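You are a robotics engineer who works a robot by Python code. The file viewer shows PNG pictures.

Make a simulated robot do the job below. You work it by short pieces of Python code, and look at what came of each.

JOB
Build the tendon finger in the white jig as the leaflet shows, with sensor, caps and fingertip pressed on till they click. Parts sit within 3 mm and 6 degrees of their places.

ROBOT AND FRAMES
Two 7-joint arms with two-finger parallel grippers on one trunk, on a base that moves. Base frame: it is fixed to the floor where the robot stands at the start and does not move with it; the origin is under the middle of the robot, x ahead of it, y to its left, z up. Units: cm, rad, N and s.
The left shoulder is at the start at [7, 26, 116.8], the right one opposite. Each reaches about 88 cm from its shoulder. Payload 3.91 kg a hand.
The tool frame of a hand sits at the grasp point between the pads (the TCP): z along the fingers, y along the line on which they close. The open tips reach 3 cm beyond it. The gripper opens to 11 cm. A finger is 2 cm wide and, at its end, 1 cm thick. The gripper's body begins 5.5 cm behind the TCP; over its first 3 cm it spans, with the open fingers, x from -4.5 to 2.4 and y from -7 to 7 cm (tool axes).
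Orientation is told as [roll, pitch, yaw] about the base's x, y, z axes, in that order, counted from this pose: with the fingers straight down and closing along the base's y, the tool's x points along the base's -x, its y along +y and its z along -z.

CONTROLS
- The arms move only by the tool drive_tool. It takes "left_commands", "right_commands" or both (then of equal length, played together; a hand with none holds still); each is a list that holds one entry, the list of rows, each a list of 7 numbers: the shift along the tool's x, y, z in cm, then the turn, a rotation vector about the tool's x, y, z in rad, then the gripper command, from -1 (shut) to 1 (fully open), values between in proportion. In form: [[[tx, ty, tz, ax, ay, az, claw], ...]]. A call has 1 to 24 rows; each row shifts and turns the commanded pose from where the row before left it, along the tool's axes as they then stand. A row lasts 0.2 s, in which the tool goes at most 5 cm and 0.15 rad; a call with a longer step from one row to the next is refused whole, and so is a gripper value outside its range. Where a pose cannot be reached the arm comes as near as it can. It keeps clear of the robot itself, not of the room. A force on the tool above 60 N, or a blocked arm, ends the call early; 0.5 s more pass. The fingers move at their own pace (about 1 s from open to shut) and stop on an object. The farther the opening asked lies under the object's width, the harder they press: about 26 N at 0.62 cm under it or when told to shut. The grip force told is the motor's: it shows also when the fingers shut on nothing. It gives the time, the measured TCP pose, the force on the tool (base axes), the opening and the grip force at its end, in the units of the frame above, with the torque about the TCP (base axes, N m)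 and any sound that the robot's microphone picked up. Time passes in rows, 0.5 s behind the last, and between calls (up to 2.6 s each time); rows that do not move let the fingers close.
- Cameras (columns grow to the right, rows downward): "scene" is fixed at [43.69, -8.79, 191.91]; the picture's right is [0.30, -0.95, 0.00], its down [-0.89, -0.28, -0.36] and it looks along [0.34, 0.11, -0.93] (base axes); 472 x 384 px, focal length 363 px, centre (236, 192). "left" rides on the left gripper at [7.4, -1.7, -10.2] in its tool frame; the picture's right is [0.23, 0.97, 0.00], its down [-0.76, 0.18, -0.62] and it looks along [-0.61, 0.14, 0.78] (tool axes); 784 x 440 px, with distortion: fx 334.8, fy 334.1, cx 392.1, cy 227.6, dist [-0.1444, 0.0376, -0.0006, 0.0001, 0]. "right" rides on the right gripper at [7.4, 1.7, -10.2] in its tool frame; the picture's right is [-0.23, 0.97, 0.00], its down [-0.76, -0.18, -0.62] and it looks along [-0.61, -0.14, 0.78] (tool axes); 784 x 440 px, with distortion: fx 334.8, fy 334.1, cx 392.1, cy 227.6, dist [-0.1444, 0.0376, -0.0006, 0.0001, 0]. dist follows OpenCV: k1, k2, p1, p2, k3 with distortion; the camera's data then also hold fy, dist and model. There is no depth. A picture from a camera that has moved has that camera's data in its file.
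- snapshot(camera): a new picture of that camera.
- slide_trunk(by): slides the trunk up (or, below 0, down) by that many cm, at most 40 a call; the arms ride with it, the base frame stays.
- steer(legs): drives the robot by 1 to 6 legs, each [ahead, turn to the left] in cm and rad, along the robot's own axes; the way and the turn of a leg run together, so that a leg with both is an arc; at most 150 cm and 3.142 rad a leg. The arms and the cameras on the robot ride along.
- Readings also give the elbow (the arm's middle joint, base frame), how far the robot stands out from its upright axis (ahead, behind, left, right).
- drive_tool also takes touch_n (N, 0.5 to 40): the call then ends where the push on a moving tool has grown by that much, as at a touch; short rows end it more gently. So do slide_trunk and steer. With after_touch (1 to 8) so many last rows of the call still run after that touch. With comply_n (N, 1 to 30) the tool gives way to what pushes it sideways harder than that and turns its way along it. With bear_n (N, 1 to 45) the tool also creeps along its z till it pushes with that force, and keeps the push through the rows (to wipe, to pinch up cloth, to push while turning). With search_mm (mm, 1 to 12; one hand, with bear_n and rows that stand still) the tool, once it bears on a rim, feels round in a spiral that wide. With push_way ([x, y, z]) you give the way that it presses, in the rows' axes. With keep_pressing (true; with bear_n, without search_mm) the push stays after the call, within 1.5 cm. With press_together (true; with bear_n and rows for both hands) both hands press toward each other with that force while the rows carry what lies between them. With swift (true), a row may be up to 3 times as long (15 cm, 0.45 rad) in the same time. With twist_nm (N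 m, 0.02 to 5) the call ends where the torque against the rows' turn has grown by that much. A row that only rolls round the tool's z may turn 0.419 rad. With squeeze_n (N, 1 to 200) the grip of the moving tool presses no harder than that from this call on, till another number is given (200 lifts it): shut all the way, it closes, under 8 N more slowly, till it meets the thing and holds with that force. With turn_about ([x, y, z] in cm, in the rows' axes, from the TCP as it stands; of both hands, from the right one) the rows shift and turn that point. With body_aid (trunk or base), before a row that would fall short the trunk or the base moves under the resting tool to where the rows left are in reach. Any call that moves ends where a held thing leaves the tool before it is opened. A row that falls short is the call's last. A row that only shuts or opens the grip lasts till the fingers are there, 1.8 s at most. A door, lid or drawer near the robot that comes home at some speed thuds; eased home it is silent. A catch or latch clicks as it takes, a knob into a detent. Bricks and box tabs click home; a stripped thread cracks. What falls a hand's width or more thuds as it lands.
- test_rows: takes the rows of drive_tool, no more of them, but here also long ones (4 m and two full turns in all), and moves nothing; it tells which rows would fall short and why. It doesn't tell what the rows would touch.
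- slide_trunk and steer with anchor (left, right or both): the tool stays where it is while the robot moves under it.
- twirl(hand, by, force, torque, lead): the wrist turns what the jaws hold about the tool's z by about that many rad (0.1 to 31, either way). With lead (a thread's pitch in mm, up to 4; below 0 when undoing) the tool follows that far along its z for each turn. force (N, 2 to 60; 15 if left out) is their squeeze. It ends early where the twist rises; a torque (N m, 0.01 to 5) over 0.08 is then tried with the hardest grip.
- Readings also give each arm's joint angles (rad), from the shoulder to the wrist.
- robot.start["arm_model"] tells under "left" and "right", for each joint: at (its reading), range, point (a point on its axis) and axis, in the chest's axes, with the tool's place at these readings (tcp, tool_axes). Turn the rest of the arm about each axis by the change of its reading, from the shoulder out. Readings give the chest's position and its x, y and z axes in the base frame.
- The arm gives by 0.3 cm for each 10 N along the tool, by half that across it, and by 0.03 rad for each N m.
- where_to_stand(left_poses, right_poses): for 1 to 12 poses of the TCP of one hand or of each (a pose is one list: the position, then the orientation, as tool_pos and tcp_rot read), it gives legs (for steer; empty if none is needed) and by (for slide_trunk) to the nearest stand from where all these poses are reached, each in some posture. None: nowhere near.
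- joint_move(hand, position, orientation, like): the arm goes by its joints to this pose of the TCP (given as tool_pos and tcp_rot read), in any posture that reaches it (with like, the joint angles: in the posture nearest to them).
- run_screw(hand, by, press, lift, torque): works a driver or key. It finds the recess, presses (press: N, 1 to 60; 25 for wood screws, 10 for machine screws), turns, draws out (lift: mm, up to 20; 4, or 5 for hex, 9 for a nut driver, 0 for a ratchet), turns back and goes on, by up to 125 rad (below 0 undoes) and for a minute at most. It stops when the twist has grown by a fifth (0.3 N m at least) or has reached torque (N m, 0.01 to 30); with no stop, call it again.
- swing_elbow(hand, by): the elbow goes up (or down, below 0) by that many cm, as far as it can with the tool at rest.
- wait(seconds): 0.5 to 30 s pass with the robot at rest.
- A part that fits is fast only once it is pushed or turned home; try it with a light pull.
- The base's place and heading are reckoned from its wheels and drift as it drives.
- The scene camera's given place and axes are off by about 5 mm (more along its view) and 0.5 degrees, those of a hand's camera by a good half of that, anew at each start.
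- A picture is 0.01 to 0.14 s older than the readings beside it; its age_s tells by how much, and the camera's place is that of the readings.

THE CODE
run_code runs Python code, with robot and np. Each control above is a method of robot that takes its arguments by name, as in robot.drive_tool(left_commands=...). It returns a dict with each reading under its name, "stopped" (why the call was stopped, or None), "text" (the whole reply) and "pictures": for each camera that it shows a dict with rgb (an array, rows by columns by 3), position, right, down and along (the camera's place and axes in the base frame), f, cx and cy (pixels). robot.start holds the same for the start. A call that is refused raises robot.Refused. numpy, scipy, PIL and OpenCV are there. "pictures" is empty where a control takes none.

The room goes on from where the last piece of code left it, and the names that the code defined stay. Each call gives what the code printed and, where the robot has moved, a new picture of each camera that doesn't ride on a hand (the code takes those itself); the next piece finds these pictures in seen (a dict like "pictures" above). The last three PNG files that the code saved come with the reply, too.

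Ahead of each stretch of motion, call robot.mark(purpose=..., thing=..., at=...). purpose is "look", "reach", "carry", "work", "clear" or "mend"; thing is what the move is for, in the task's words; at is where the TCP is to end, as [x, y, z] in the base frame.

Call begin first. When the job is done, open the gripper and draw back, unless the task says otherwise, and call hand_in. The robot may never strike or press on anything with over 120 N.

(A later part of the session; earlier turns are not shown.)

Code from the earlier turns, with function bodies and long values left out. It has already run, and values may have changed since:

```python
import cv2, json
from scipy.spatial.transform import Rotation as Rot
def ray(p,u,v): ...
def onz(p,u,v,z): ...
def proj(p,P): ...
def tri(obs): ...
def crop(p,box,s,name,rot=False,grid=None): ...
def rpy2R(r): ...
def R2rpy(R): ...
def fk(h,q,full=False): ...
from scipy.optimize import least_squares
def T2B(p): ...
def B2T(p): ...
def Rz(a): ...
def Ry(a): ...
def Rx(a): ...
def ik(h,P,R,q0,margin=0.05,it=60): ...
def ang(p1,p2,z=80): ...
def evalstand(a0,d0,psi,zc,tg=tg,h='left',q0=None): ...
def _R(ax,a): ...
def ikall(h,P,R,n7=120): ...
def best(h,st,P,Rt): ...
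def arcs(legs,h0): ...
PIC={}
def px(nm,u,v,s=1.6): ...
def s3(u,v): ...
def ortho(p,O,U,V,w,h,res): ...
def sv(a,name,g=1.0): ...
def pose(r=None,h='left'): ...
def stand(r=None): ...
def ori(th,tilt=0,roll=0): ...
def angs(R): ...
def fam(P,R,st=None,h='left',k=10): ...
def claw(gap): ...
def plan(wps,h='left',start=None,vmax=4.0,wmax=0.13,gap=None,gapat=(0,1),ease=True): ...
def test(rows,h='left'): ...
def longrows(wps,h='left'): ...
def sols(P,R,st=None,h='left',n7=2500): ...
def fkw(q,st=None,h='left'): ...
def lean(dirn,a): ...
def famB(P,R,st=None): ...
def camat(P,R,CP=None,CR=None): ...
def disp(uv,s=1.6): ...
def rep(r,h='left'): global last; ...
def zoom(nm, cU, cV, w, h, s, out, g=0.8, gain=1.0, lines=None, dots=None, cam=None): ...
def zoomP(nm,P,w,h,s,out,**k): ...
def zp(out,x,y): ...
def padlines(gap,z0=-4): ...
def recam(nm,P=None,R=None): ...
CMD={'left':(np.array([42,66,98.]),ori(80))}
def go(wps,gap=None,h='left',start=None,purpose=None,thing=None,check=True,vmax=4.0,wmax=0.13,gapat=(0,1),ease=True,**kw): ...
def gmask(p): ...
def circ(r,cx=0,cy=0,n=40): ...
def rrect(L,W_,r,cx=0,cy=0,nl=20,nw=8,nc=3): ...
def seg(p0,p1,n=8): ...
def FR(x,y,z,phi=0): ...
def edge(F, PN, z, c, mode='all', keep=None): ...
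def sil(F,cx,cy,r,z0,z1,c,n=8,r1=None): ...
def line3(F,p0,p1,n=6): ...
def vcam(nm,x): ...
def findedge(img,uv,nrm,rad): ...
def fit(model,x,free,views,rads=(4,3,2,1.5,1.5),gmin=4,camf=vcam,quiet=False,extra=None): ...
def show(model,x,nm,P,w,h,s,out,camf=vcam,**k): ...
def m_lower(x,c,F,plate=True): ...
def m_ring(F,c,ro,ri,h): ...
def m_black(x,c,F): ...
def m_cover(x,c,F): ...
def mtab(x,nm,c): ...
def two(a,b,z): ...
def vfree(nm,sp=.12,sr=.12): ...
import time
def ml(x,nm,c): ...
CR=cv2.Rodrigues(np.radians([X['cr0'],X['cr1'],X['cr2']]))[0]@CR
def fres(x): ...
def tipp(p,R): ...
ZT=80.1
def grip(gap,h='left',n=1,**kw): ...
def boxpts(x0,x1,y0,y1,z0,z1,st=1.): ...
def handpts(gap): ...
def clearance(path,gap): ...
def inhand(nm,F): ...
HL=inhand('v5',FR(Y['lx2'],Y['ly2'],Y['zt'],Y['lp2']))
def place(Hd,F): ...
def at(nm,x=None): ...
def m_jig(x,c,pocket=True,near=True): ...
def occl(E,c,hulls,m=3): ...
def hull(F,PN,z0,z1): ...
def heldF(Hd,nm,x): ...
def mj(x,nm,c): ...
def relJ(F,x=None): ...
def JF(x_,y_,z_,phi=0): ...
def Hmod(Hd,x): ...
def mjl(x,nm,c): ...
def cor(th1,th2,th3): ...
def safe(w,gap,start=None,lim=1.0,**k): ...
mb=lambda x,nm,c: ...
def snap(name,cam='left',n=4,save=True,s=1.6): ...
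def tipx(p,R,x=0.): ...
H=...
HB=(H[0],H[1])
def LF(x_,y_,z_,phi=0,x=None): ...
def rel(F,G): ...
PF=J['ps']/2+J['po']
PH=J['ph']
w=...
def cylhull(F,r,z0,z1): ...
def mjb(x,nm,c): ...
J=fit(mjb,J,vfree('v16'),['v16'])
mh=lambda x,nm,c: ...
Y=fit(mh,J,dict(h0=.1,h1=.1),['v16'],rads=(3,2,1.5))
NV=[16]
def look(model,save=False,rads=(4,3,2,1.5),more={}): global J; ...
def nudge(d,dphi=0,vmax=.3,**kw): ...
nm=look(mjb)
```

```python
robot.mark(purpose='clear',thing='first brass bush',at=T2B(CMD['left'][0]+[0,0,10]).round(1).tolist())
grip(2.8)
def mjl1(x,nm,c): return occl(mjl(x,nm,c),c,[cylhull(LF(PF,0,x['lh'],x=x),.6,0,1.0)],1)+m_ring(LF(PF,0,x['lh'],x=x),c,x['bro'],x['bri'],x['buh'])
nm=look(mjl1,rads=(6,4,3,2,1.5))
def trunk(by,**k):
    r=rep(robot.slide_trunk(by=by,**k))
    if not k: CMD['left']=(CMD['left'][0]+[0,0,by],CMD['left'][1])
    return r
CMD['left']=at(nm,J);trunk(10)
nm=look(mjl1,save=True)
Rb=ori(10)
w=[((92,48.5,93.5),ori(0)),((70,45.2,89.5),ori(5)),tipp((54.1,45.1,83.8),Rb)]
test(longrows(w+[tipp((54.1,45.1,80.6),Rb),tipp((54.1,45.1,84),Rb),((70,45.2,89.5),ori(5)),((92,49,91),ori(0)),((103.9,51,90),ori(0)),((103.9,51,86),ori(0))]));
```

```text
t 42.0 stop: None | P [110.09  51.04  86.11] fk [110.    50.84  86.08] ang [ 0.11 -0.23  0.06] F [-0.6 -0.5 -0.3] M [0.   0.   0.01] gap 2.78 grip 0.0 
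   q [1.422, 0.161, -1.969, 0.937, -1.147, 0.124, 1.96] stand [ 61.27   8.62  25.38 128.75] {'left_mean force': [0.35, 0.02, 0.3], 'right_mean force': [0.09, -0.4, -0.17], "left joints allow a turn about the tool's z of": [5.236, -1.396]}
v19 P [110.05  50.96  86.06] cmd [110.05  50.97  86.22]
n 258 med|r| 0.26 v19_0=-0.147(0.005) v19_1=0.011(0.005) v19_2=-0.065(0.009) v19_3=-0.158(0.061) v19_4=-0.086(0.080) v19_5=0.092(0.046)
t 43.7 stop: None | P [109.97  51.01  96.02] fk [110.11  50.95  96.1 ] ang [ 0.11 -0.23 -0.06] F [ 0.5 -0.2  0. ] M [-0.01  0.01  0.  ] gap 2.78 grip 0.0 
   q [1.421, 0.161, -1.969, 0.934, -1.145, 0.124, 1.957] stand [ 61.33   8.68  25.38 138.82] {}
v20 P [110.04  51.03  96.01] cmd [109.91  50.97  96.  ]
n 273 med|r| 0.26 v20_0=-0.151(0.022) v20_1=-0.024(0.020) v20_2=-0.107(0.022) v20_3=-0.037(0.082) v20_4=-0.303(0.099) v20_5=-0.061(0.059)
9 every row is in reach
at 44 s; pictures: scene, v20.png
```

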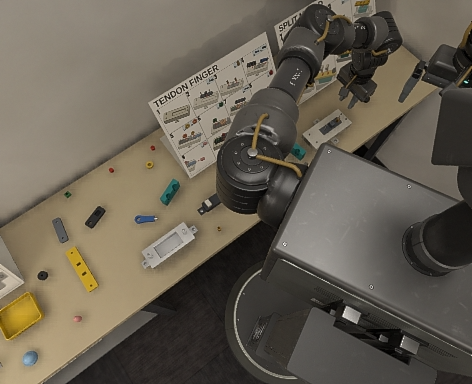

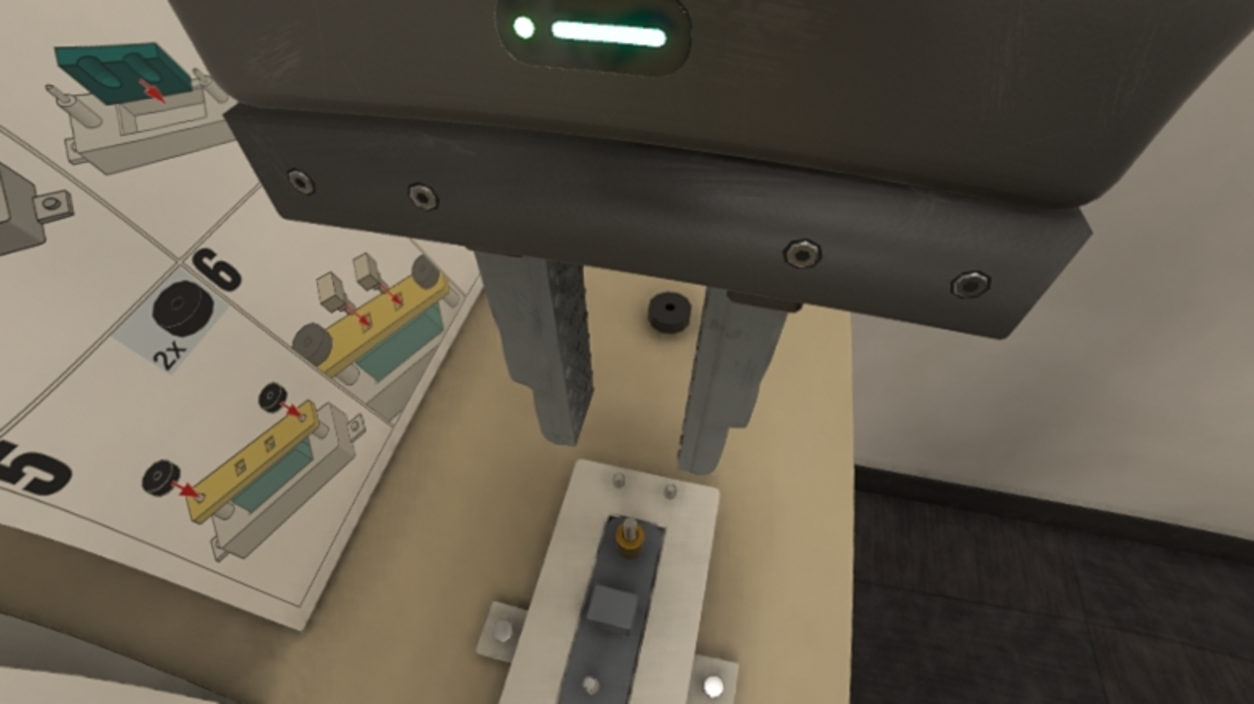

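```python
def fit(model,x,free,views,rads=(4,3,2,1.5,1.5),gmin=4,camf=vcam,quiet=False,extra=None,x0=None):
    x=dict(x);ks=list(free);v=np.array([x.get(k,0.) for k in ks],float);sg=np.array([free[k] for k in ks])
    isv=lambda k:k.rsplit('_',1)[0] if '_' in k else None
    x0=np.array([0. if isv(k) else x.get(k,0.) for k in ks])
    def ev(v,nm):
        x.update(zip(ks,v));c=camf(nm,x);E=model(x,nm,c);return c,np.vstack([e_[0] for e_ in E]),np.vstack([e_[1] for e_ in E]),np.concatenate([e_[2] for e_ in E])
    for rad in rads:
        Js=[];rs=[];ws=[]
        for nm in views:
            c,X_,T,vis=ev(v,nm);uv=proj(c,X_);t=proj(c,X_+.01*T)-uv;t/=np.linalg.norm(t,axis=1)[:,None];nr=np.c_[t[:,1],-t[:,0]]
            d,g=findedge(PIC[nm]['rgb'].astype(np.float32),np.clip(uv,-50,900),nr,rad)
            ok=vis&(g>gmin)&(gmask(PIC[nm])[np.clip(uv[:,1].round(),0,439).astype(int),np.clip(uv[:,0].round(),0,783).astype(int)]==0)
            Jv=np.zeros((ok.sum(),len(ks)))
            for i,k in enumerate(ks):
                if isv(k) in(None,nm):
                    v2=v.copy();v2[i]+=1e-4;c2,X2,_,_=ev(v2,nm);Jv[:,i]=((proj(c2,X2[ok])-uv[ok])*nr[ok]).sum(1)/1e-4
            Js.append(Jv);rs.append(-d[ok]);ws.append(np.minimum(g[ok]/15,1))
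        Jm,r0,w0=np.vstack(Js),np.concatenate(rs),np.concatenate(ws);dv=np.zeros(len(ks));sc=max(.5,rad/4)
        for it in range(15):
            o=r0+Jm@dv;w=w0/.25/(1+(o/(sc*(3 if it<3 else 1)))**2)
            A_=Jm.T@(w[:,None]*Jm)+np.diag(1/sg**2);dv=np.linalg.solve(A_,-Jm.T@(w*r0)-(v-x0)/sg**2)
        v=v+dv;o=r0+Jm@dv
    x.update(zip(ks,v));sd=np.sqrt(np.diag(np.linalg.inv(A_)))
    if not quiet: print('n',len(o),'med|r| %.2f p90 %.2f'%(np.median(np.abs(o)),np.percentile(np.abs(o),90)),' '.join('%s=%.3f(%.3f)'%(k,a,b) for k,a,b in zip(ks,v,sd)))
    return x
def mall(x,nm,c):
    if nm in('v0','v6','v7','v8'): return mj(x,nm,c)
    if nm in('v12','v16','v17'): return mjb({**x,'Lx':x['Lx0'],'Ly':x['Ly0'],'Lp':x['Lp0']},nm,c)
    return mjl1(x,nm,c)
J.update(Lx0=J['Lx'],Ly0=J['Ly'],Lp0=J['Lp'])
vs=['v0','v6','v7','v8','v12','v16','v17','v19','v20']
fr={k:.1 for k in 'jx jy jz jL jW jo zj jpL jpW jtL jtW jfx jfy jnx jny Lx Ly Lz Lx0 Ly0 bL bW bh ps ph lL lW buh bro'.split()};fr.update(jp=.5,Lp=.5,Lp0=.5,cr0=.15,cr1=.15,cr2=.2)
for n_ in vs: fr.update(vfree(n_))
J.update(po=0,bo=0)
t0=time.time();J2=fit(mall,J,fr,vs,rads=(3,2,1.5,1.5));print(time.time()-t0)
show(mall,J2,'v19',(108,51,83.5),260,240,4.5,'z1',g=.8);show(mall,J2,'v20',(108,51,83.5),190,170,6,'z2',g=.8);
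```

```text
n 1639 med|r| 0.12 p90 0.59 jx=106.636(0.038) jy=50.986(0.037) jz=82.405(0.042) jL=16.672(0.035) jW=7.139(0.015) jo=-1.584(0.011) zj=80.093(0.046) jpL=8.734(0.023) jpW=2.761(0.011) jtL=2.354(0.008) jtW=2.169(0.008) jfx=5.934(0.016) jfy=1.228(0.006) jnx=-8.092(0.035) jny=1.843(0.017) Lx=0.026(0.038) Ly=0.024(0.037) Lz=-0.339(0.044) Lx0=-0.046(0.037) Ly0=0.034(0.037) bL=1.349(0.008) bW=1.781(0.009) bh=2.234(0.017) ps=5.955(0.016) ph=3.847(0.022) lL=8.521(0.029) lW=2.602(0.020) buh=1.676(0.021) bro=0.593(0.003) jp=-0.157(0.139) Lp=-0.070(0.156) Lp0=-0.013(0.149) cr0=0.083(0.053) cr1=-0.098(0.064) cr2=-0.019(0.137) v0_0=0.074(0.081) v0_1=-0.033(0.084) v0_2=0.031(0.101) v0_3=-0.035(0.104) v0_4=-0.025(0.099) v0_5=0.014(0.081) v6_0=-0.002(0.041) v6_1=-0.002(0.038) v6_2=-0.030(0.045) v6_3=-0.029(0.096) v6_4=0.044(0.094) v6_5=-0.072(0.066) v7_0=-0.034(0.036) v7_1=0.021(0.035) v7_2=-0.033(0.036) v7_3=0.025(0.085) v7_4=-0.039(0.087) v7_5=0.029(0.058) v8_0=-0.000(0.036) v8_1=-0.042(0.035) v8_2=-0.082(0.036) v8_3=-0.012(0.084) v8_4=-0.004(0.084) v8_5=0.027(0.055) v12_0=-0.009(0.036) v12_1=-0.027(0.034) v12_2=-0.030(0.035) v12_3=-0.023(0.070) v12_4=-0.062(0.076) v12_5=-0.027(0.055) v16_0=-0.023(0.036) v16_1=0.043(0.035) v16_2=-0.047(0.039) v16_3=-0.002(0.080) v16_4=-0.059(0.091) v16_5=0.023(0.059) v17_0=-0.024(0.036) v17_1=0.055(0.035) v17_2=-0.034(0.039) v17_3=0.016(0.083) v17_4=-0.005(0.091) v17_5=0.017(0.060) v19_0=-0.084(0.035) v19_1=0.016(0.034) v19_2=-0.023(0.036) v19_3=-0.042(0.078) v19_4=0.019(0.081) v19_5=0.028(0.059) v20_0=-0.056(0.042) v20_1=-0.018(0.039) v20_2=-0.110(0.044) v20_3=0.074(0.089) v20_4=-0.033(0.094) v20_5=-0.042(0.062)
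6.021764039993286
at 44 s; pictures: z1.png, z2.png
```

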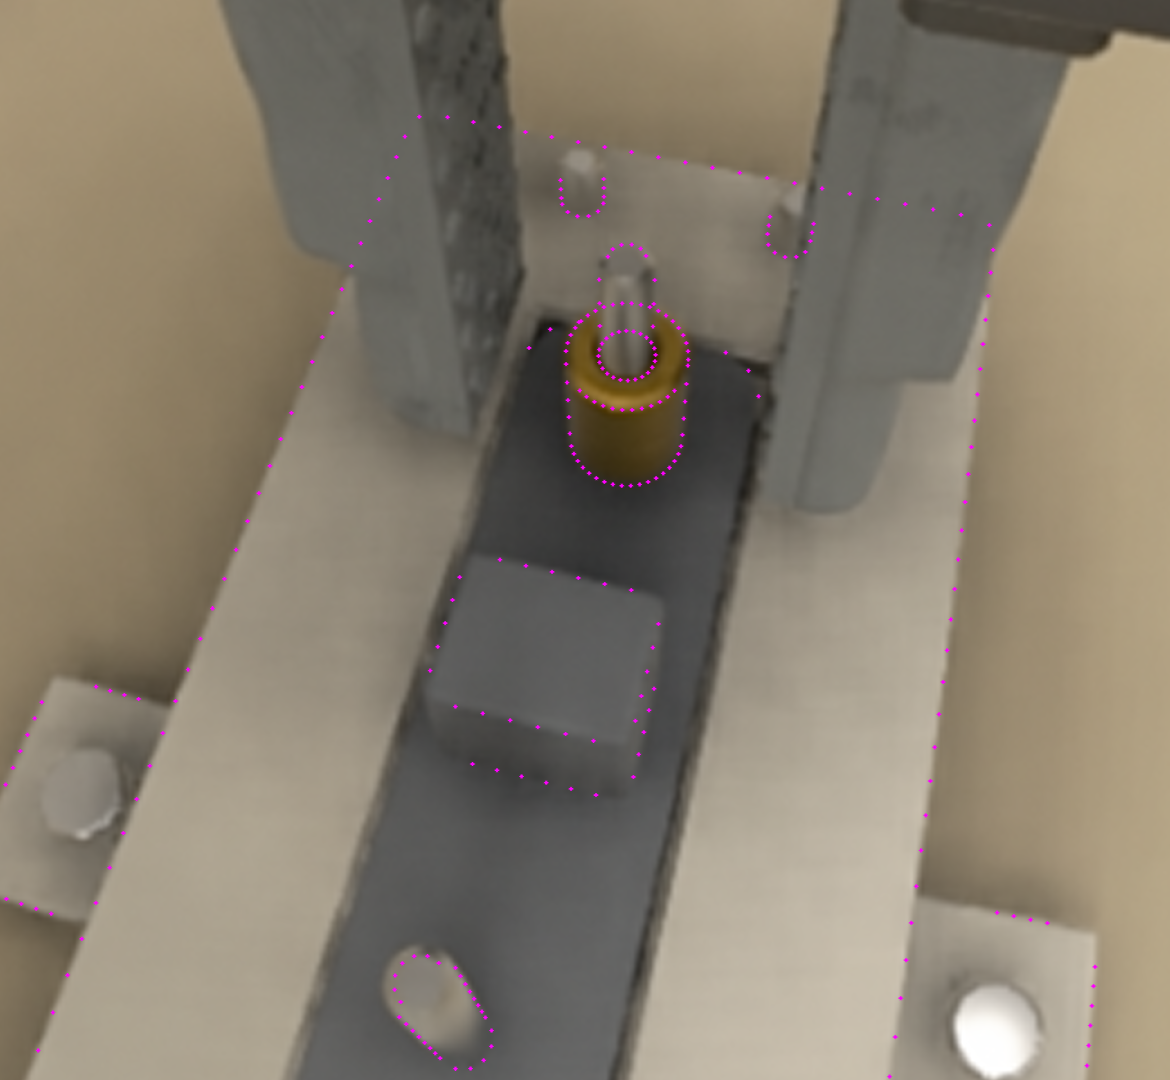

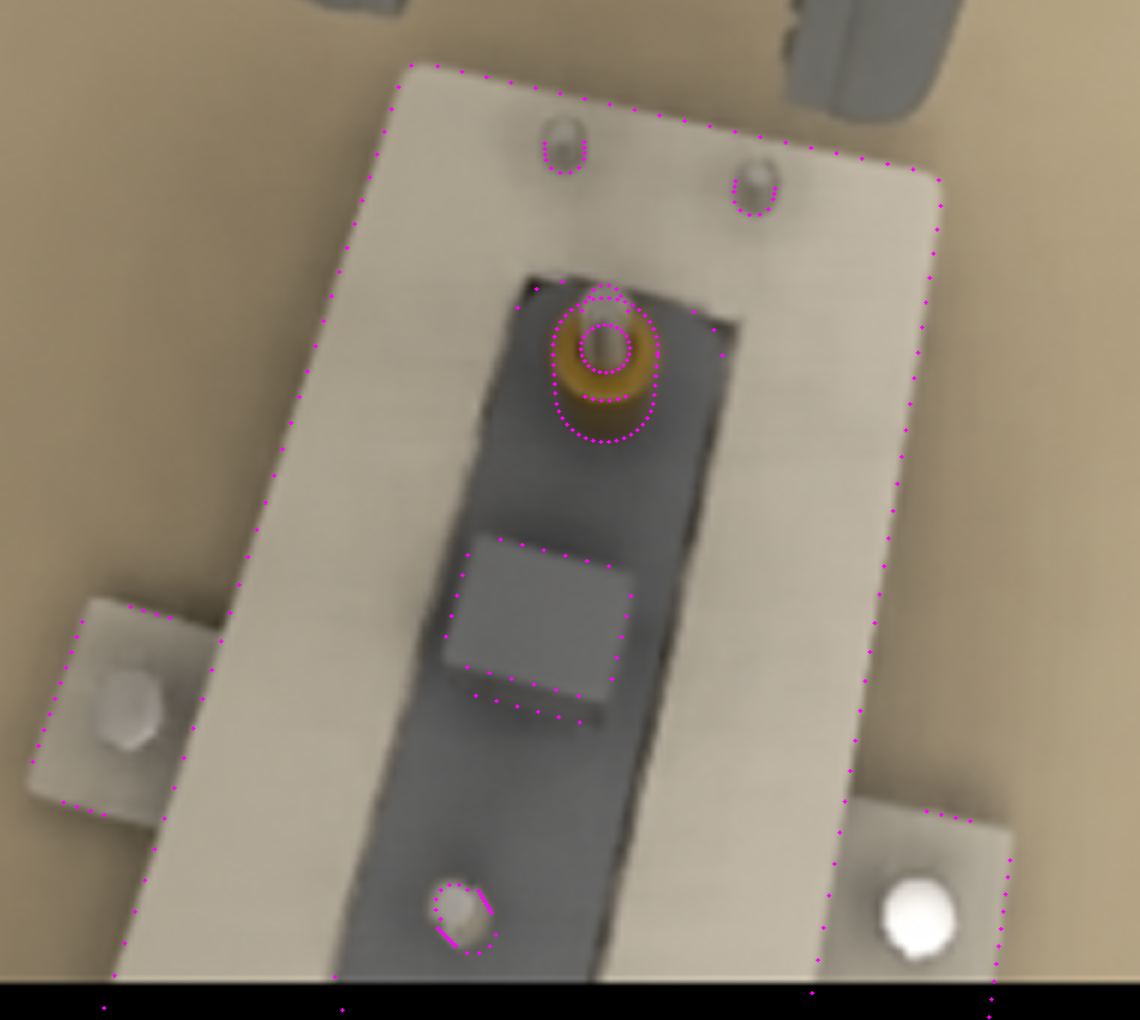

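```python
r=go(w,start=at('v20'),vmax=4.6,purpose='reach',thing='second brass bush')
p=snap('w1')
```

```text
t 47.3 stop: None | P [53.8  45.52 86.89] fk [54.09 45.44 86.94] ang [ 9.68 -0.17  0.23] F [-0.  -0.5  0.2] M [ 0.02 -0.02 -0.01] gap 2.78 grip 0.1 
   q [0.461, 1.237, -2.007, 2.295, -0.087, -1.023, 1.51] stand [ 61.28   8.66  25.38 138.77] {"left joints allow a turn about the tool's z of": [4.363, -1.396]}
w1 P [53.99 45.53 86.88] cmd [54.1 45.1 86.8]
at 47 s; pictures: scene, w1.png
```

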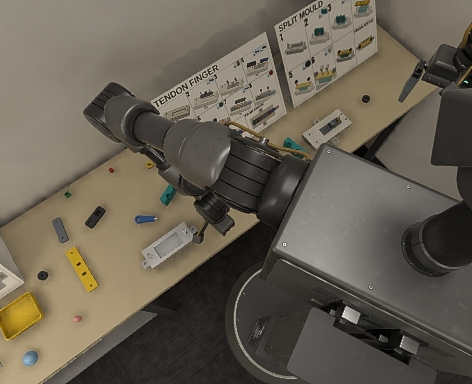

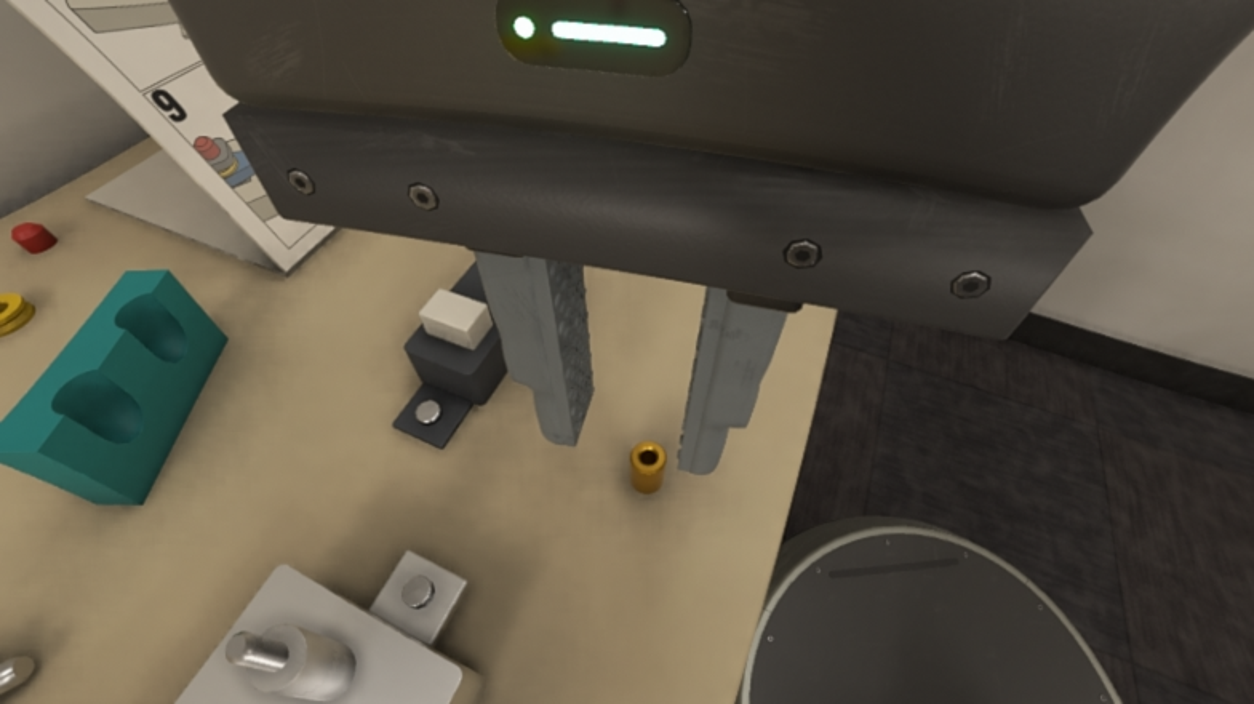

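```python
CR=cv2.Rodrigues(np.radians([J2['cr0'],J2['cr1'],J2['cr2']]))[0]@CR;J2.update(cr0=0,cr1=0,cr2=0)
f=least_squares(fres,[7.4,-1.7,-10.2,1,0]);print(f.x);CP=f.x[:3]
for k in('cr0','cr1','cr2'): fr.pop(k)
J=fit(mall,J2,fr,vs,rads=(2,1.5),quiet=True);print({k:round(J[k],3) for k in 'jx jy jz jp zj Lx Ly Lz Lp ps ph'.split()})
PF=J['ps']/2;PN_=-PF;PH=J['ph']
for nm in PIC:
    if 'P' in PIC[nm]: recam(nm)
c_=onz(*px('w1',648,457),ZT+1.68);print(c_)
Y=fit(mb,{**J,'b1x':c_[0],'b1y':c_[1]},dict(b1x=.3,b1y=.3),['w1'],rads=(4,3,2,1.5))
r=go([tipx((Y['b1x'],Y['b1y'],ZT+.55),ori(10),.2)],start=at('w1'),vmax=1.5,purpose='reach',thing='second brass bush')
p=snap('w2',save=False)
Y=fit(mb,Y,dict(b1x=.3,b1y=.3),['w2'],rads=(8,5,3,2,1.5));H=inhand('w2',FR(Y['b1x'],Y['b1y'],ZT,10));print(H[0])
if abs(H[0][1])<.25 and abs(H[0][0]-.2)<.35:
    grip(0);p=snap('w3',save=False)
    Y=fit(mb,Y,dict(b1x=.3,b1y=.3),['w3'],rads=(5,3,2,1.5));H=inhand('w3',FR(Y['b1x'],Y['b1y'],ZT,10));print(H[0])
    show(mb,Y,'w3',(Y['b1x'],Y['b1y'],81),100,100,8,'z1',g=.6)
```

```text
[  7.467  -1.516 -10.731   0.985   0.087]
{'jx': np.float64(106.62), 'jy': np.float64(50.996), 'jz': np.float64(82.45), 'jp': np.float64(-0.158), 'zj': np.float64(80.142), 'Lx': np.float64(0.009), 'Ly': np.float64(0.034), 'Lz': np.float64(-0.296), 'Lp': np.float64(-0.046), 'ps': np.float64(5.943), 'ph': np.float64(3.837)}
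[54.259 45.125 81.78 ]
n 83 med|r| 0.33 p90 0.90 b1x=54.258(0.005) b1y=45.134(0.005)
t 48.5 stop: None | P [54.55 45.06 83.67] fk [54.6  45.02 83.73] ang [ 9.86  0.29 -0.17] F [-0.6 -0.9  0.3] M [-0.01 -0.01 -0.01] gap 2.78 grip 0.1 
   q [0.468, 1.159, -2.044, 2.194, -0.045, -0.984, 1.518] stand [ 61.27   8.66  25.38 138.74] {"left joints allow a turn about the tool's z of": [4.538, -1.396]}
picture not still 11
w2 P [54.61 45.04 83.7 ] cmd [54.45 45.17 83.65]
n 86 med|r| 0.30 p90 0.69 b1x=54.233(0.004) b1y=45.106(0.004)
[0.376 0.135 3.593]
t 49.3 stop: None | P [54.55 45.08 83.65] fk [54.69 45.02 83.74] ang [ 9.86  0.29 -0.17] F [ 0.6 -0.1 -0.6] M [ 0.02 -0.01  0.01] gap 1.08 grip 26.5 
   q [0.468, 1.159, -2.042, 2.194, -0.045, -0.983, 1.518] stand [ 61.26   8.65  25.38 138.74] {'left_mean force': [0.13, 0.03, 0.07], 'right_mean force': [-0.18, -0.4, -0.21], "left joints allow a turn about the tool's z of": [4.538, -1.396]}
w3 P [54.63 45.06 83.68] cmd [54.45 45.17 83.65]
n 45 med|r| 0.25 p90 0.79 b1x=54.291(0.005) b1y=44.984(0.007)
[ 0.367 -0.003  3.577]
at 49 s; pictures: scene, z1.png
```

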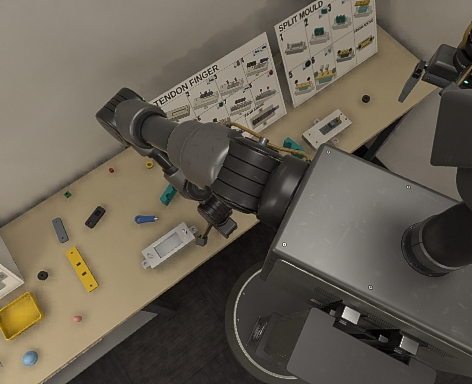

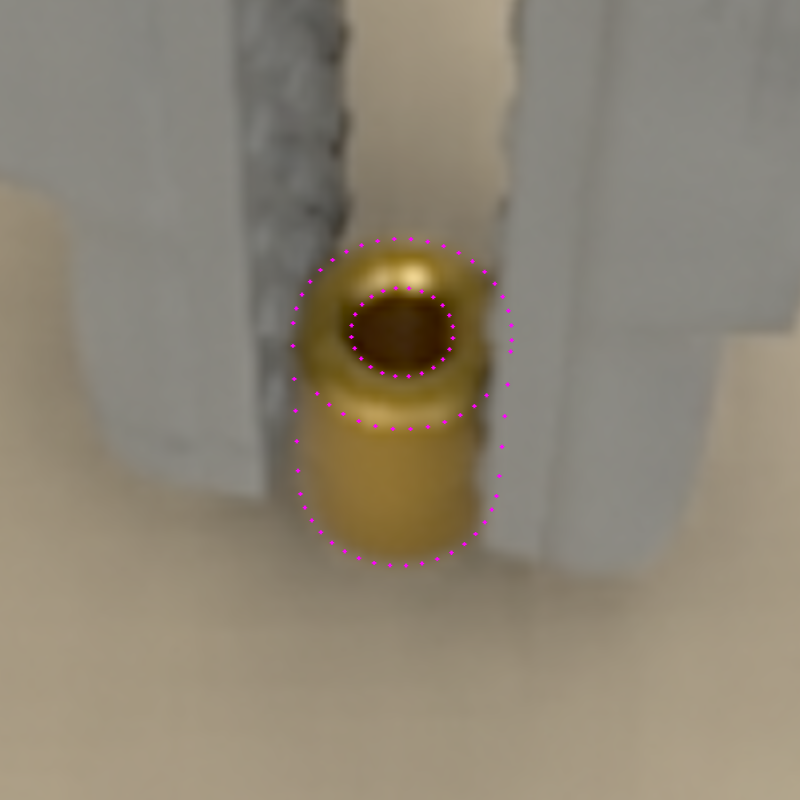

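```python
J.update(ps=6.,lL=8.6,lW=2.6,bW=1.8,jW=7.2,bro=.597,lh=.5,jz=82.32,Lz=-.4,jx=106.66)
for k in('ps','lL','lW','bW','jW','bro'): fr.pop(k,None)
J=fit(mall,J,fr,vs,rads=(3,2,1.5),quiet=True);print({k:round(float(J[k]),3) for k in fr if '_' not in k})
PF=3.;PN_=-3.;PH=J['ph']
print('bush1 at touch',rel(heldF(HB,'v19',J),LF(PF,0,J['lh'])),'link',rel(heldF(HL,'v12',J),LF(0,0,0)))
HB=(H[0],H[1])
w=[tipp((54.6,45.1,82.8),ori(10)),((68,45.5,88.7),ori(6)),((90,49.5,91),ori(1)),place(HB,LF(PN_-.3,0,PH+2.0)),place(HB,LF(PN_,0,PH+.5))]
r=go(w,start=at('w3'),vmax=4.2,purpose='carry',thing='second brass bush')
def mjb2(x,nm,c): return occl(mjl1(x,nm,c),c,[cylhull(heldF(HB,nm,x),.6,0,1.7)])
NV[0]=20;nm=look(mjb2)
Y=fit(mh,J,dict(h0=.1,h1=.1),[nm],rads=(3,2,1.5))
print(rel(heldF(HB,nm,J),LF(PN_,0,PH)),rel(heldF(Hmod(HB,Y),nm,J),LF(PN_,0,PH)))
show(lambda x,nm,c:mjb2(x,nm,c)+mh(x,nm,c),Y,nm,(103,51,83.5),240,240,4.5,'z1',g=.8);
```

```text
{'jx': 106.672, 'jy': 51.006, 'jz': 82.32, 'jL': 16.788, 'jo': -1.596, 'zj': 80.003, 'jpL': 8.791, 'jpW': 2.783, 'jtL': 2.369, 'jtW': 2.181, 'jfx': 5.977, 'jfy': 1.234, 'jnx': -8.141, 'jny': 1.85, 'Lx': 0.068, 'Ly': 0.029, 'Lz': -0.36, 'Lx0': -0.028, 'Ly0': 0.041, 'bL': 1.359, 'bh': 2.202, 'ph': 3.862, 'buh': 1.696, 'jp': -0.151, 'Lp': -0.144, 'Lp0': 0.055}
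bush1 at touch (array([-0.064, -0.072,  0.004]), array([0.06, 0.15, 0.65])) link (array([-0.228,  0.139, -0.13 ]), array([-0.08,  0.09,  0.17]))
t 52.8 stop: None | P [104.    51.12  89.76] fk [104.16  51.11  89.89] ang [-0.57  0.06 -0.11] F [0.4 0.  0.2] M [ 0.01 -0.    0.01] gap 1.08 grip 25.9 
   q [1.295, 0.302, -1.911, 1.14, -1.077, -0.068, 1.981] stand [ 61.25   8.69  25.38 138.79] {"left joints allow a turn about the tool's z of": [5.236, -1.222]}
v21 P [104.13  51.16  89.81] cmd [104.09  51.06  89.9 ]
n 172 med|r| 0.15 p90 0.94 v21_0=0.013(0.016) v21_1=0.003(0.012) v21_2=0.007(0.014) v21_3=-0.058(0.082) v21_4=0.111(0.089) v21_5=-0.052(0.040)
n 48 med|r| 0.32 p90 1.21 h0=0.018(0.005) h1=-0.033(0.008)
(array([0.032, 0.108, 0.423]), array([-0.03,  0.36, -0.17])) (array([0.014, 0.075, 0.423]), array([-0.03,  0.36, -0.17]))
at 53 s; pictures: scene, z1.png
```

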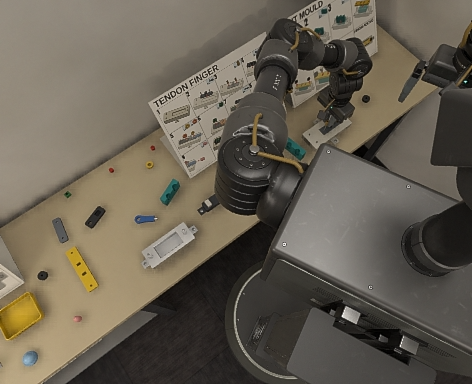

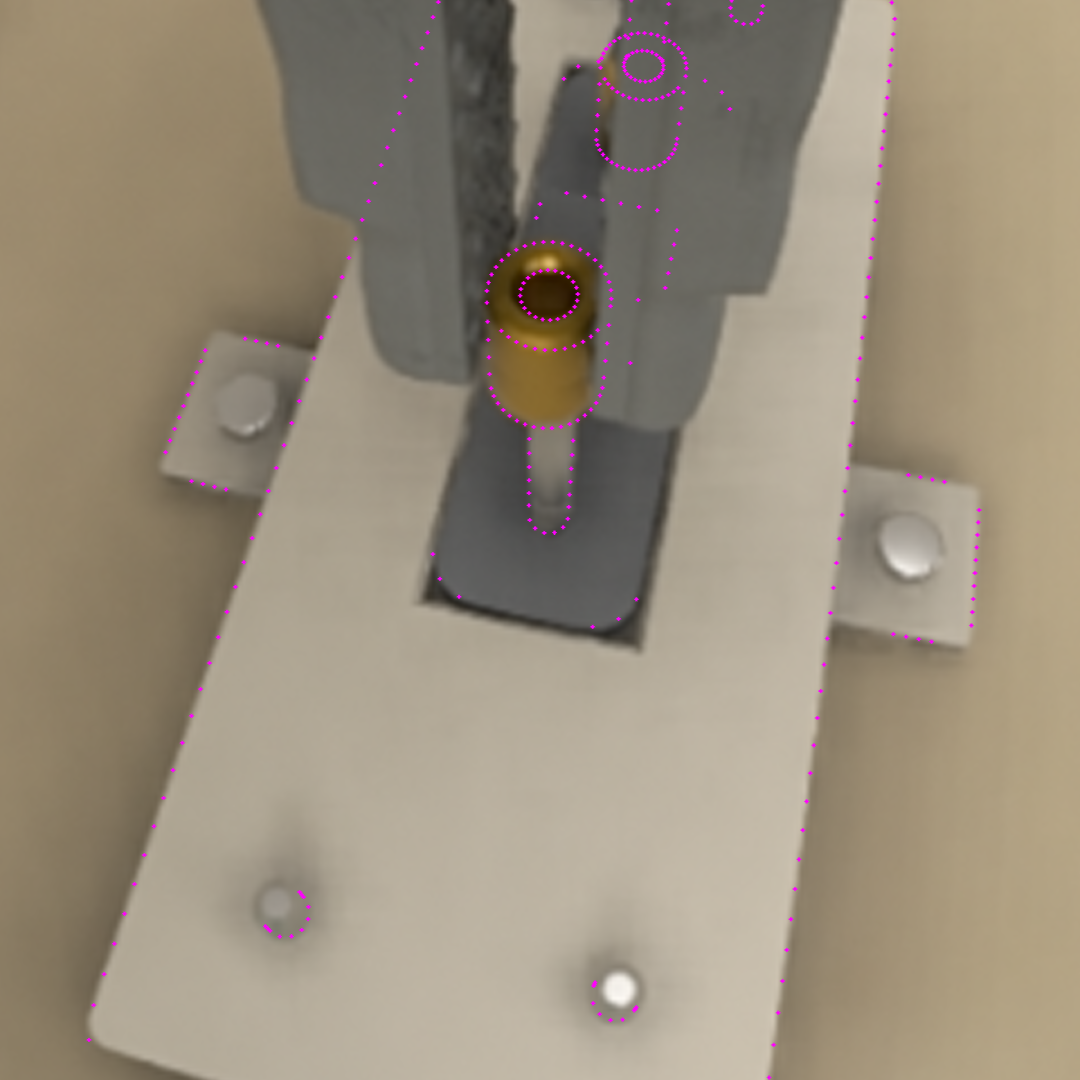

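```python
nudge([(-.03,-.07,-.3),(-.03,-.07,-.8),(-.03,-.07,-4.1)],vmax=.3,touch_n=5,purpose='carry',thing='second brass bush')
nm=look(mjb2);print(rel(heldF(HB,nm,J),LF(PN_,0,J['lh'])))
show(lambda x,nm,c:mjb2(x,nm,c)+mh(x,nm,c),J,nm,(103.5,51,84),200,200,5,'z1',g=.7);
```

```text
t 56.4 stop: stopped in row 16 (left hand): the force on the tool changed by as much as was asked; the commanded pose now lies on the row's line, as far along as the tool got | P [103.94  51.08  86.11] fk [104.01  50.9   86.13] ang [-0.57 -0.06 -0.11] F [-0.6  0.2  0.5] M [-0.02 -0.   -0.01] gap 1.08 grip 25.7 
   q [1.225, 0.262, -1.927, 1.025, -1.019, -0.063, 1.92] stand [ 61.29   8.65  25.38 138.79] {"left joints allow a turn about the tool's z of": [5.236, -4.538], 'stopped in row 16 (left hand)': "the force on the tool changed by as much as was asked; the commanded pose now lies on the row's line, as far along as the tool got"}
v22 P [103.97  51.06  86.05] cmd [103.94  51.08  86.11]
n 142 med|r| 0.17 p90 0.93 v22_0=0.058(0.009) v22_1=-0.043(0.008) v22_2=0.041(0.010) v22_3=-0.057(0.081) v22_4=0.154(0.092) v22_5=0.030(0.041)
(array([-0.088, -0.047,  0.056]), array([-0.09,  0.49, -0.08]))
at 56 s; pictures: scene, z1.png
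```

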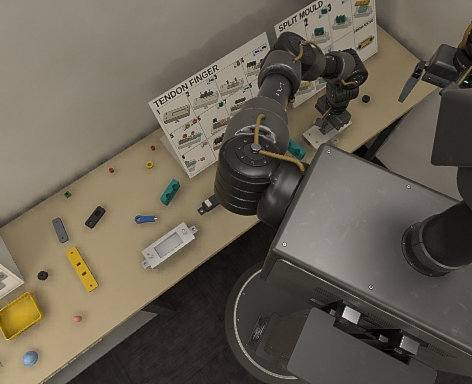

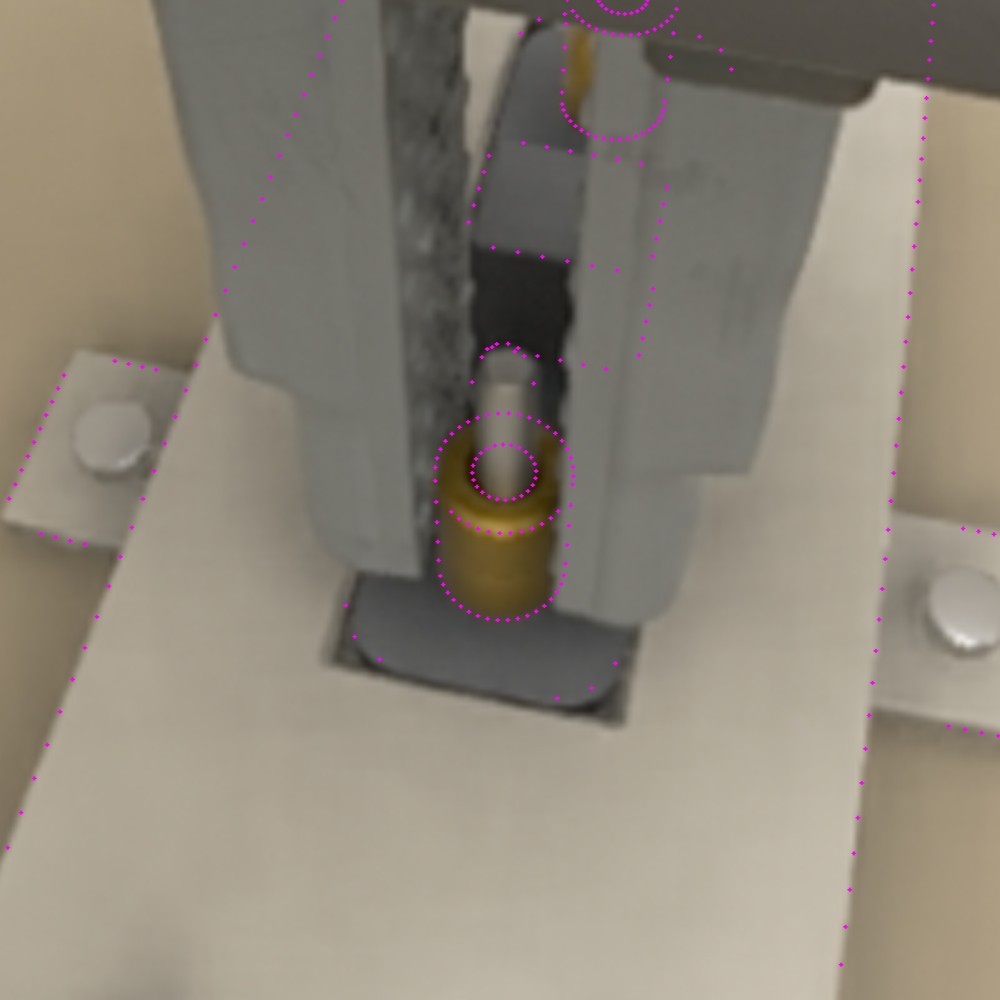

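```python
robot.mark(purpose='clear',thing='second brass bush',at=T2B(CMD['left'][0]).round(1).tolist())
grip(3.0)
def mjl2(x,nm,c):
    return occl(mjl(x,nm,c),c,[cylhull(LF(s,0,x['lh'],x=x),.6,0,1.0) for s in(3,-3)],1)+sum([m_ring(LF(s,0,x['lh'],x=x),c,x['bro'],x['bri'],x['buh']) for s in(3,-3)],[])
Lfree=dict(Lx=.06,Ly=.06,Lp=.5)
nm=look(mjl2,more=Lfree)
CMD['left']=at(nm,J)
kd=np.array([np.cos(np.radians(21.4)),np.sin(np.radians(21.4)),0]);kg=np.array([22.7,71.83,0])+2.3*kd
w=[tipp((103.8,51,86.5),ori(0)),((96,52,91),ori(1)),((75,56.5,91.5),ori(6)),((55,60,91.5),ori(12)),((34,67.5,90.5),ori(19)),tipp(kg+[0,0,83.3],ori(21.4))]
wb=[tipp(kg+[0,0,83.3],ori(21.4)),((34,67,91),ori(0)),((55,59,92),ori(-55)),((75,55,92),ori(-110)),((95,51.5,92),ori(-170)),((101.4,51,90),ori(-180))]
test(longrows(w+[tipp(kg+[0,0,80.3],ori(21.4))]+wb+[((101.4,51,85.6),ori(-180))]+wb[:1:-1]+[((38,61.5,87),ori(-36)),((38,61.5,83.3),ori(-36))]));
safe(w,5);safe(wb,3,tipp(kg+[0,0,80.3],ori(21.4)))
```

```text
t 56.9 stop: None | P [103.96  51.11  86.08] fk [103.97  50.98  86.09] ang [-0.57 -0.06 -0.11] F [-0.9  0.  -0.2] M [-0.    0.04  0.03] gap 3.0 grip 0.0 
   q [1.225, 0.262, -1.929, 1.023, -1.019, -0.061, 1.92] stand [ 61.3    8.66  25.38 138.79] {'left_mean force': [0.11, -0.23, 0.24], 'right_mean force': [0.14, -0.17, -0.01], "left joints allow a turn about the tool's z of": [5.236, -4.538]}
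v23 P [103.97  51.11  86.02] cmd [103.94  51.08  86.11]
n 240 med|r| 0.31 p90 0.93 v23_0=0.078(0.009) v23_1=-0.065(0.009) v23_2=0.030(0.010) v23_3=-0.017(0.083) v23_4=0.208(0.075) v23_5=0.014(0.054) Lx=0.012(0.009) Ly=-0.015(0.009) Lp=0.015(0.114)
20 every row is in reach
24 {'leaf': 5.7, 'leaf2': 11.3, 'leaf3': 16.8, 'wall': 6.4, 'table': 3.2}
31 {'leaf': 6.9, 'leaf2': 13.5, 'leaf3': 16.7, 'wall': 6.4, 'table': 1.6}
at 57 s; pictures: scene
```

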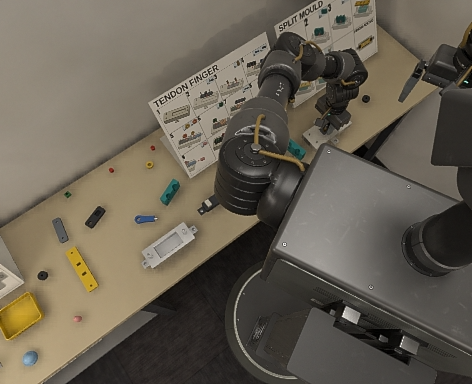

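```python
r=go(w,gap=5,gapat=(.2,.8),vmax=4.6,wmax=.14,purpose='reach',thing='black link')
p=snap('w4')
mk=lambda x,nm,c:m_black(x,c,FR(x['kx'],x['ky'],x['zt'],x['kp']))
Y=fit(mk,J,dict(kx=.3,ky=.3,kp=2,zt=.15),['w4'],rads=(8,5,3,2,1.5))
show(mk,Y,'w4',kg+[0,0,81],200,200,5,'z1',g=.55);
```

```text
t 61.6 stop: None | P [24.86 72.41 85.76] fk [24.88 72.65 85.89] ang [21.2   0.4  -0.17] F [-0.6  1.  -0.3] M [-0.02 -0.01  0.  ] gap 4.99 grip 0.0 
   q [0.002, 1.433, -2.15, 1.197, 0.59, 0.176, 1.703] stand [ 61.14   8.7   25.38 138.82] {"left joints allow a turn about the tool's z of": [4.712, -1.396]}
w4 P [24.93 72.55 85.79] cmd [24.84 72.67 86.3 ]
n 96 med|r| 0.20 p90 1.01 kx=22.782(0.010) ky=71.774(0.009) kp=21.468(0.126) zt=79.984(0.024)
at 62 s; pictures: scene, w4.png, z1.png
```

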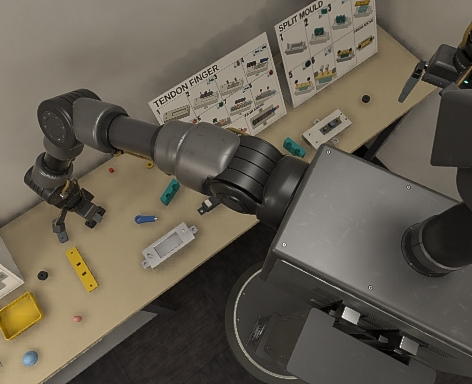

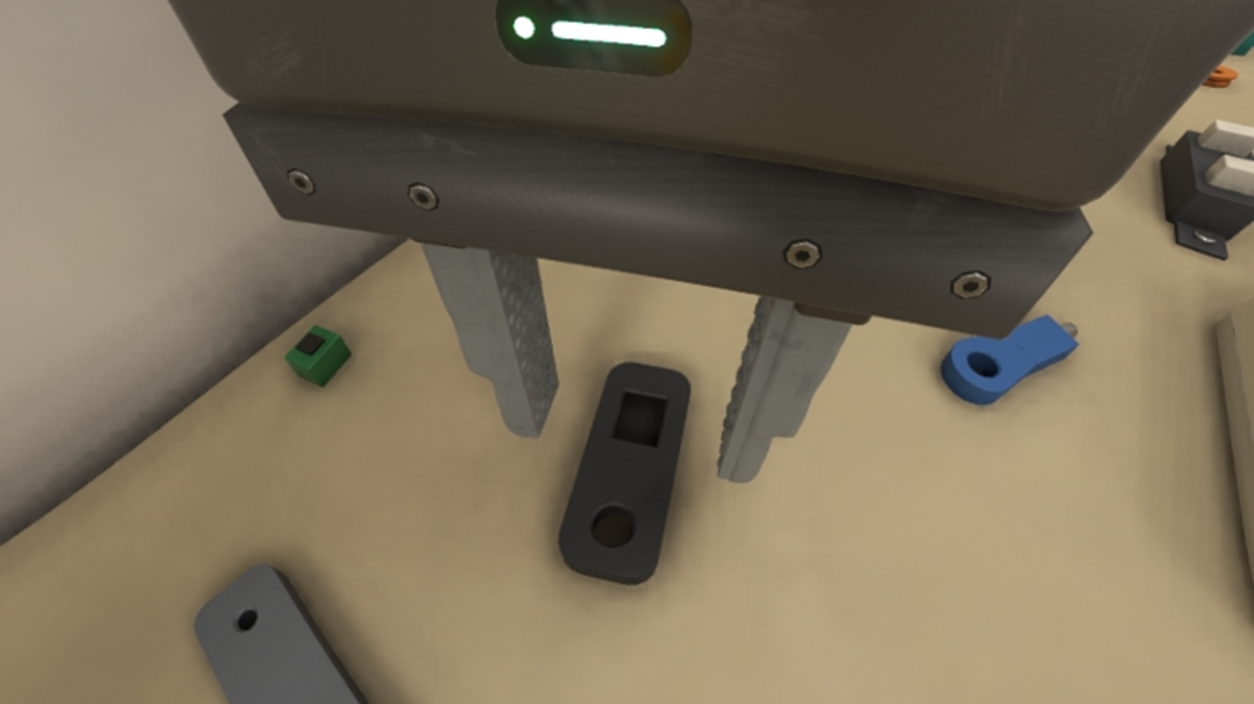

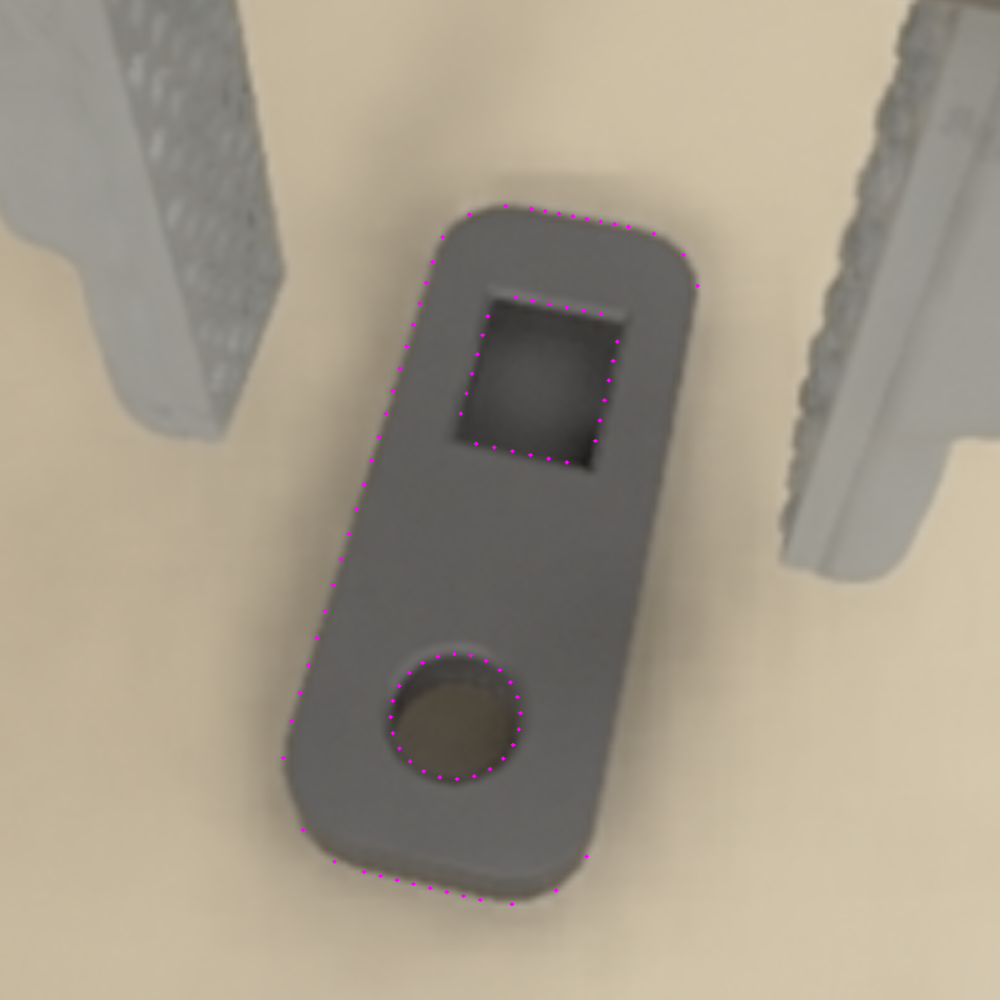

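```python
ZT=80.05;J['zt']=ZT
Y=fit(mk,{**Y,'zt':ZT},dict(kx=.3,ky=.3,kp=2),['w4'],rads=(2,1.5))
F=FR(Y['kx'],Y['ky'],ZT,Y['kp'])
r=go([tipp(F[0]+F[1]@[2.2,0,.25],ori(Y['kp']))],start=at('w4'),vmax=1.2,purpose='reach',thing='black link')
p=snap('w5',save=False)
Y=fit(mk,Y,dict(kx=.3,ky=.3,kp=2,zt=.1),['w5'],rads=(8,5,3,2,1.5));H=inhand('w5',FR(Y['kx'],Y['ky'],Y['zt'],Y['kp']));print(H[0],angs(H[1]))
if abs(H[0][1])<.3 and 3.05<H[0][2]<3.42:
    grip(0);p=snap('w6',save=False)
    Y=fit(mk,Y,dict(kx=.3,ky=.3,kp=2,zt=.1),['w6'],rads=(5,3,2,1.5));H=inhand('w6',FR(Y['kx'],Y['ky'],Y['zt'],Y['kp']));print(H[0],angs(H[1]))
    show(mk,Y,'w6',kg+[0,0,81],200,220,5,'z1',g=.55)
```

```text
n 96 med|r| 0.25 p90 0.92 kx=22.750(0.006) ky=71.751(0.006) kp=21.457(0.125)
t 62.7 stop: None | P [24.74 72.58 83.34] fk [24.59 72.66 83.33] ang [21.83  0.46 -0.06] F [ 0.1  0.6 -0.6] M [-0.01  0.    0.02] gap 4.99 grip 0.2 
   q [-0.044, 1.353, -2.133, 1.087, 0.607, 0.183, 1.772] stand [ 61.16   8.72  25.38 138.82] {"left joints allow a turn about the tool's z of": [4.887, -1.396]}
w5 P [24.7  72.62 83.27] cmd [24.8  72.56 83.3 ]
n 123 med|r| 0.17 p90 1.01 kx=22.715(0.007) ky=71.735(0.006) kp=21.598(0.094) zt=80.048(0.016)
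[ 2.193 -0.078  3.203] [ 0.312 -0.407 -0.085]
t 63.4 stop: None | P [24.71 72.57 83.38] fk [24.6  72.62 83.3 ] ang [21.83 -0.06  0.06] F [0.5 0.1 0.1] M [0.01 0.01 0.  ] gap 3.0 grip 26.2 
   q [-0.035, 1.356, -2.133, 1.094, 0.59, 0.183, 1.763] stand [ 61.17   8.69  25.38 138.82] {'left_mean force': [0.0, -0.03, 0.46], 'right_mean force': [-0.14, 0.16, 0.3], "left joints allow a turn about the tool's z of": [4.887, -1.396]}
w6 P [24.71 72.61 83.33] cmd [24.8  72.56 83.3 ]
n 90 med|r| 0.25 p90 1.27 kx=22.634(0.008) ky=71.790(0.008) kp=21.726(0.124) zt=80.071(0.019)
[2.223 0.009 3.26 ] [0.114 0.09  0.021]
at 63 s; pictures: scene, z1.png
```

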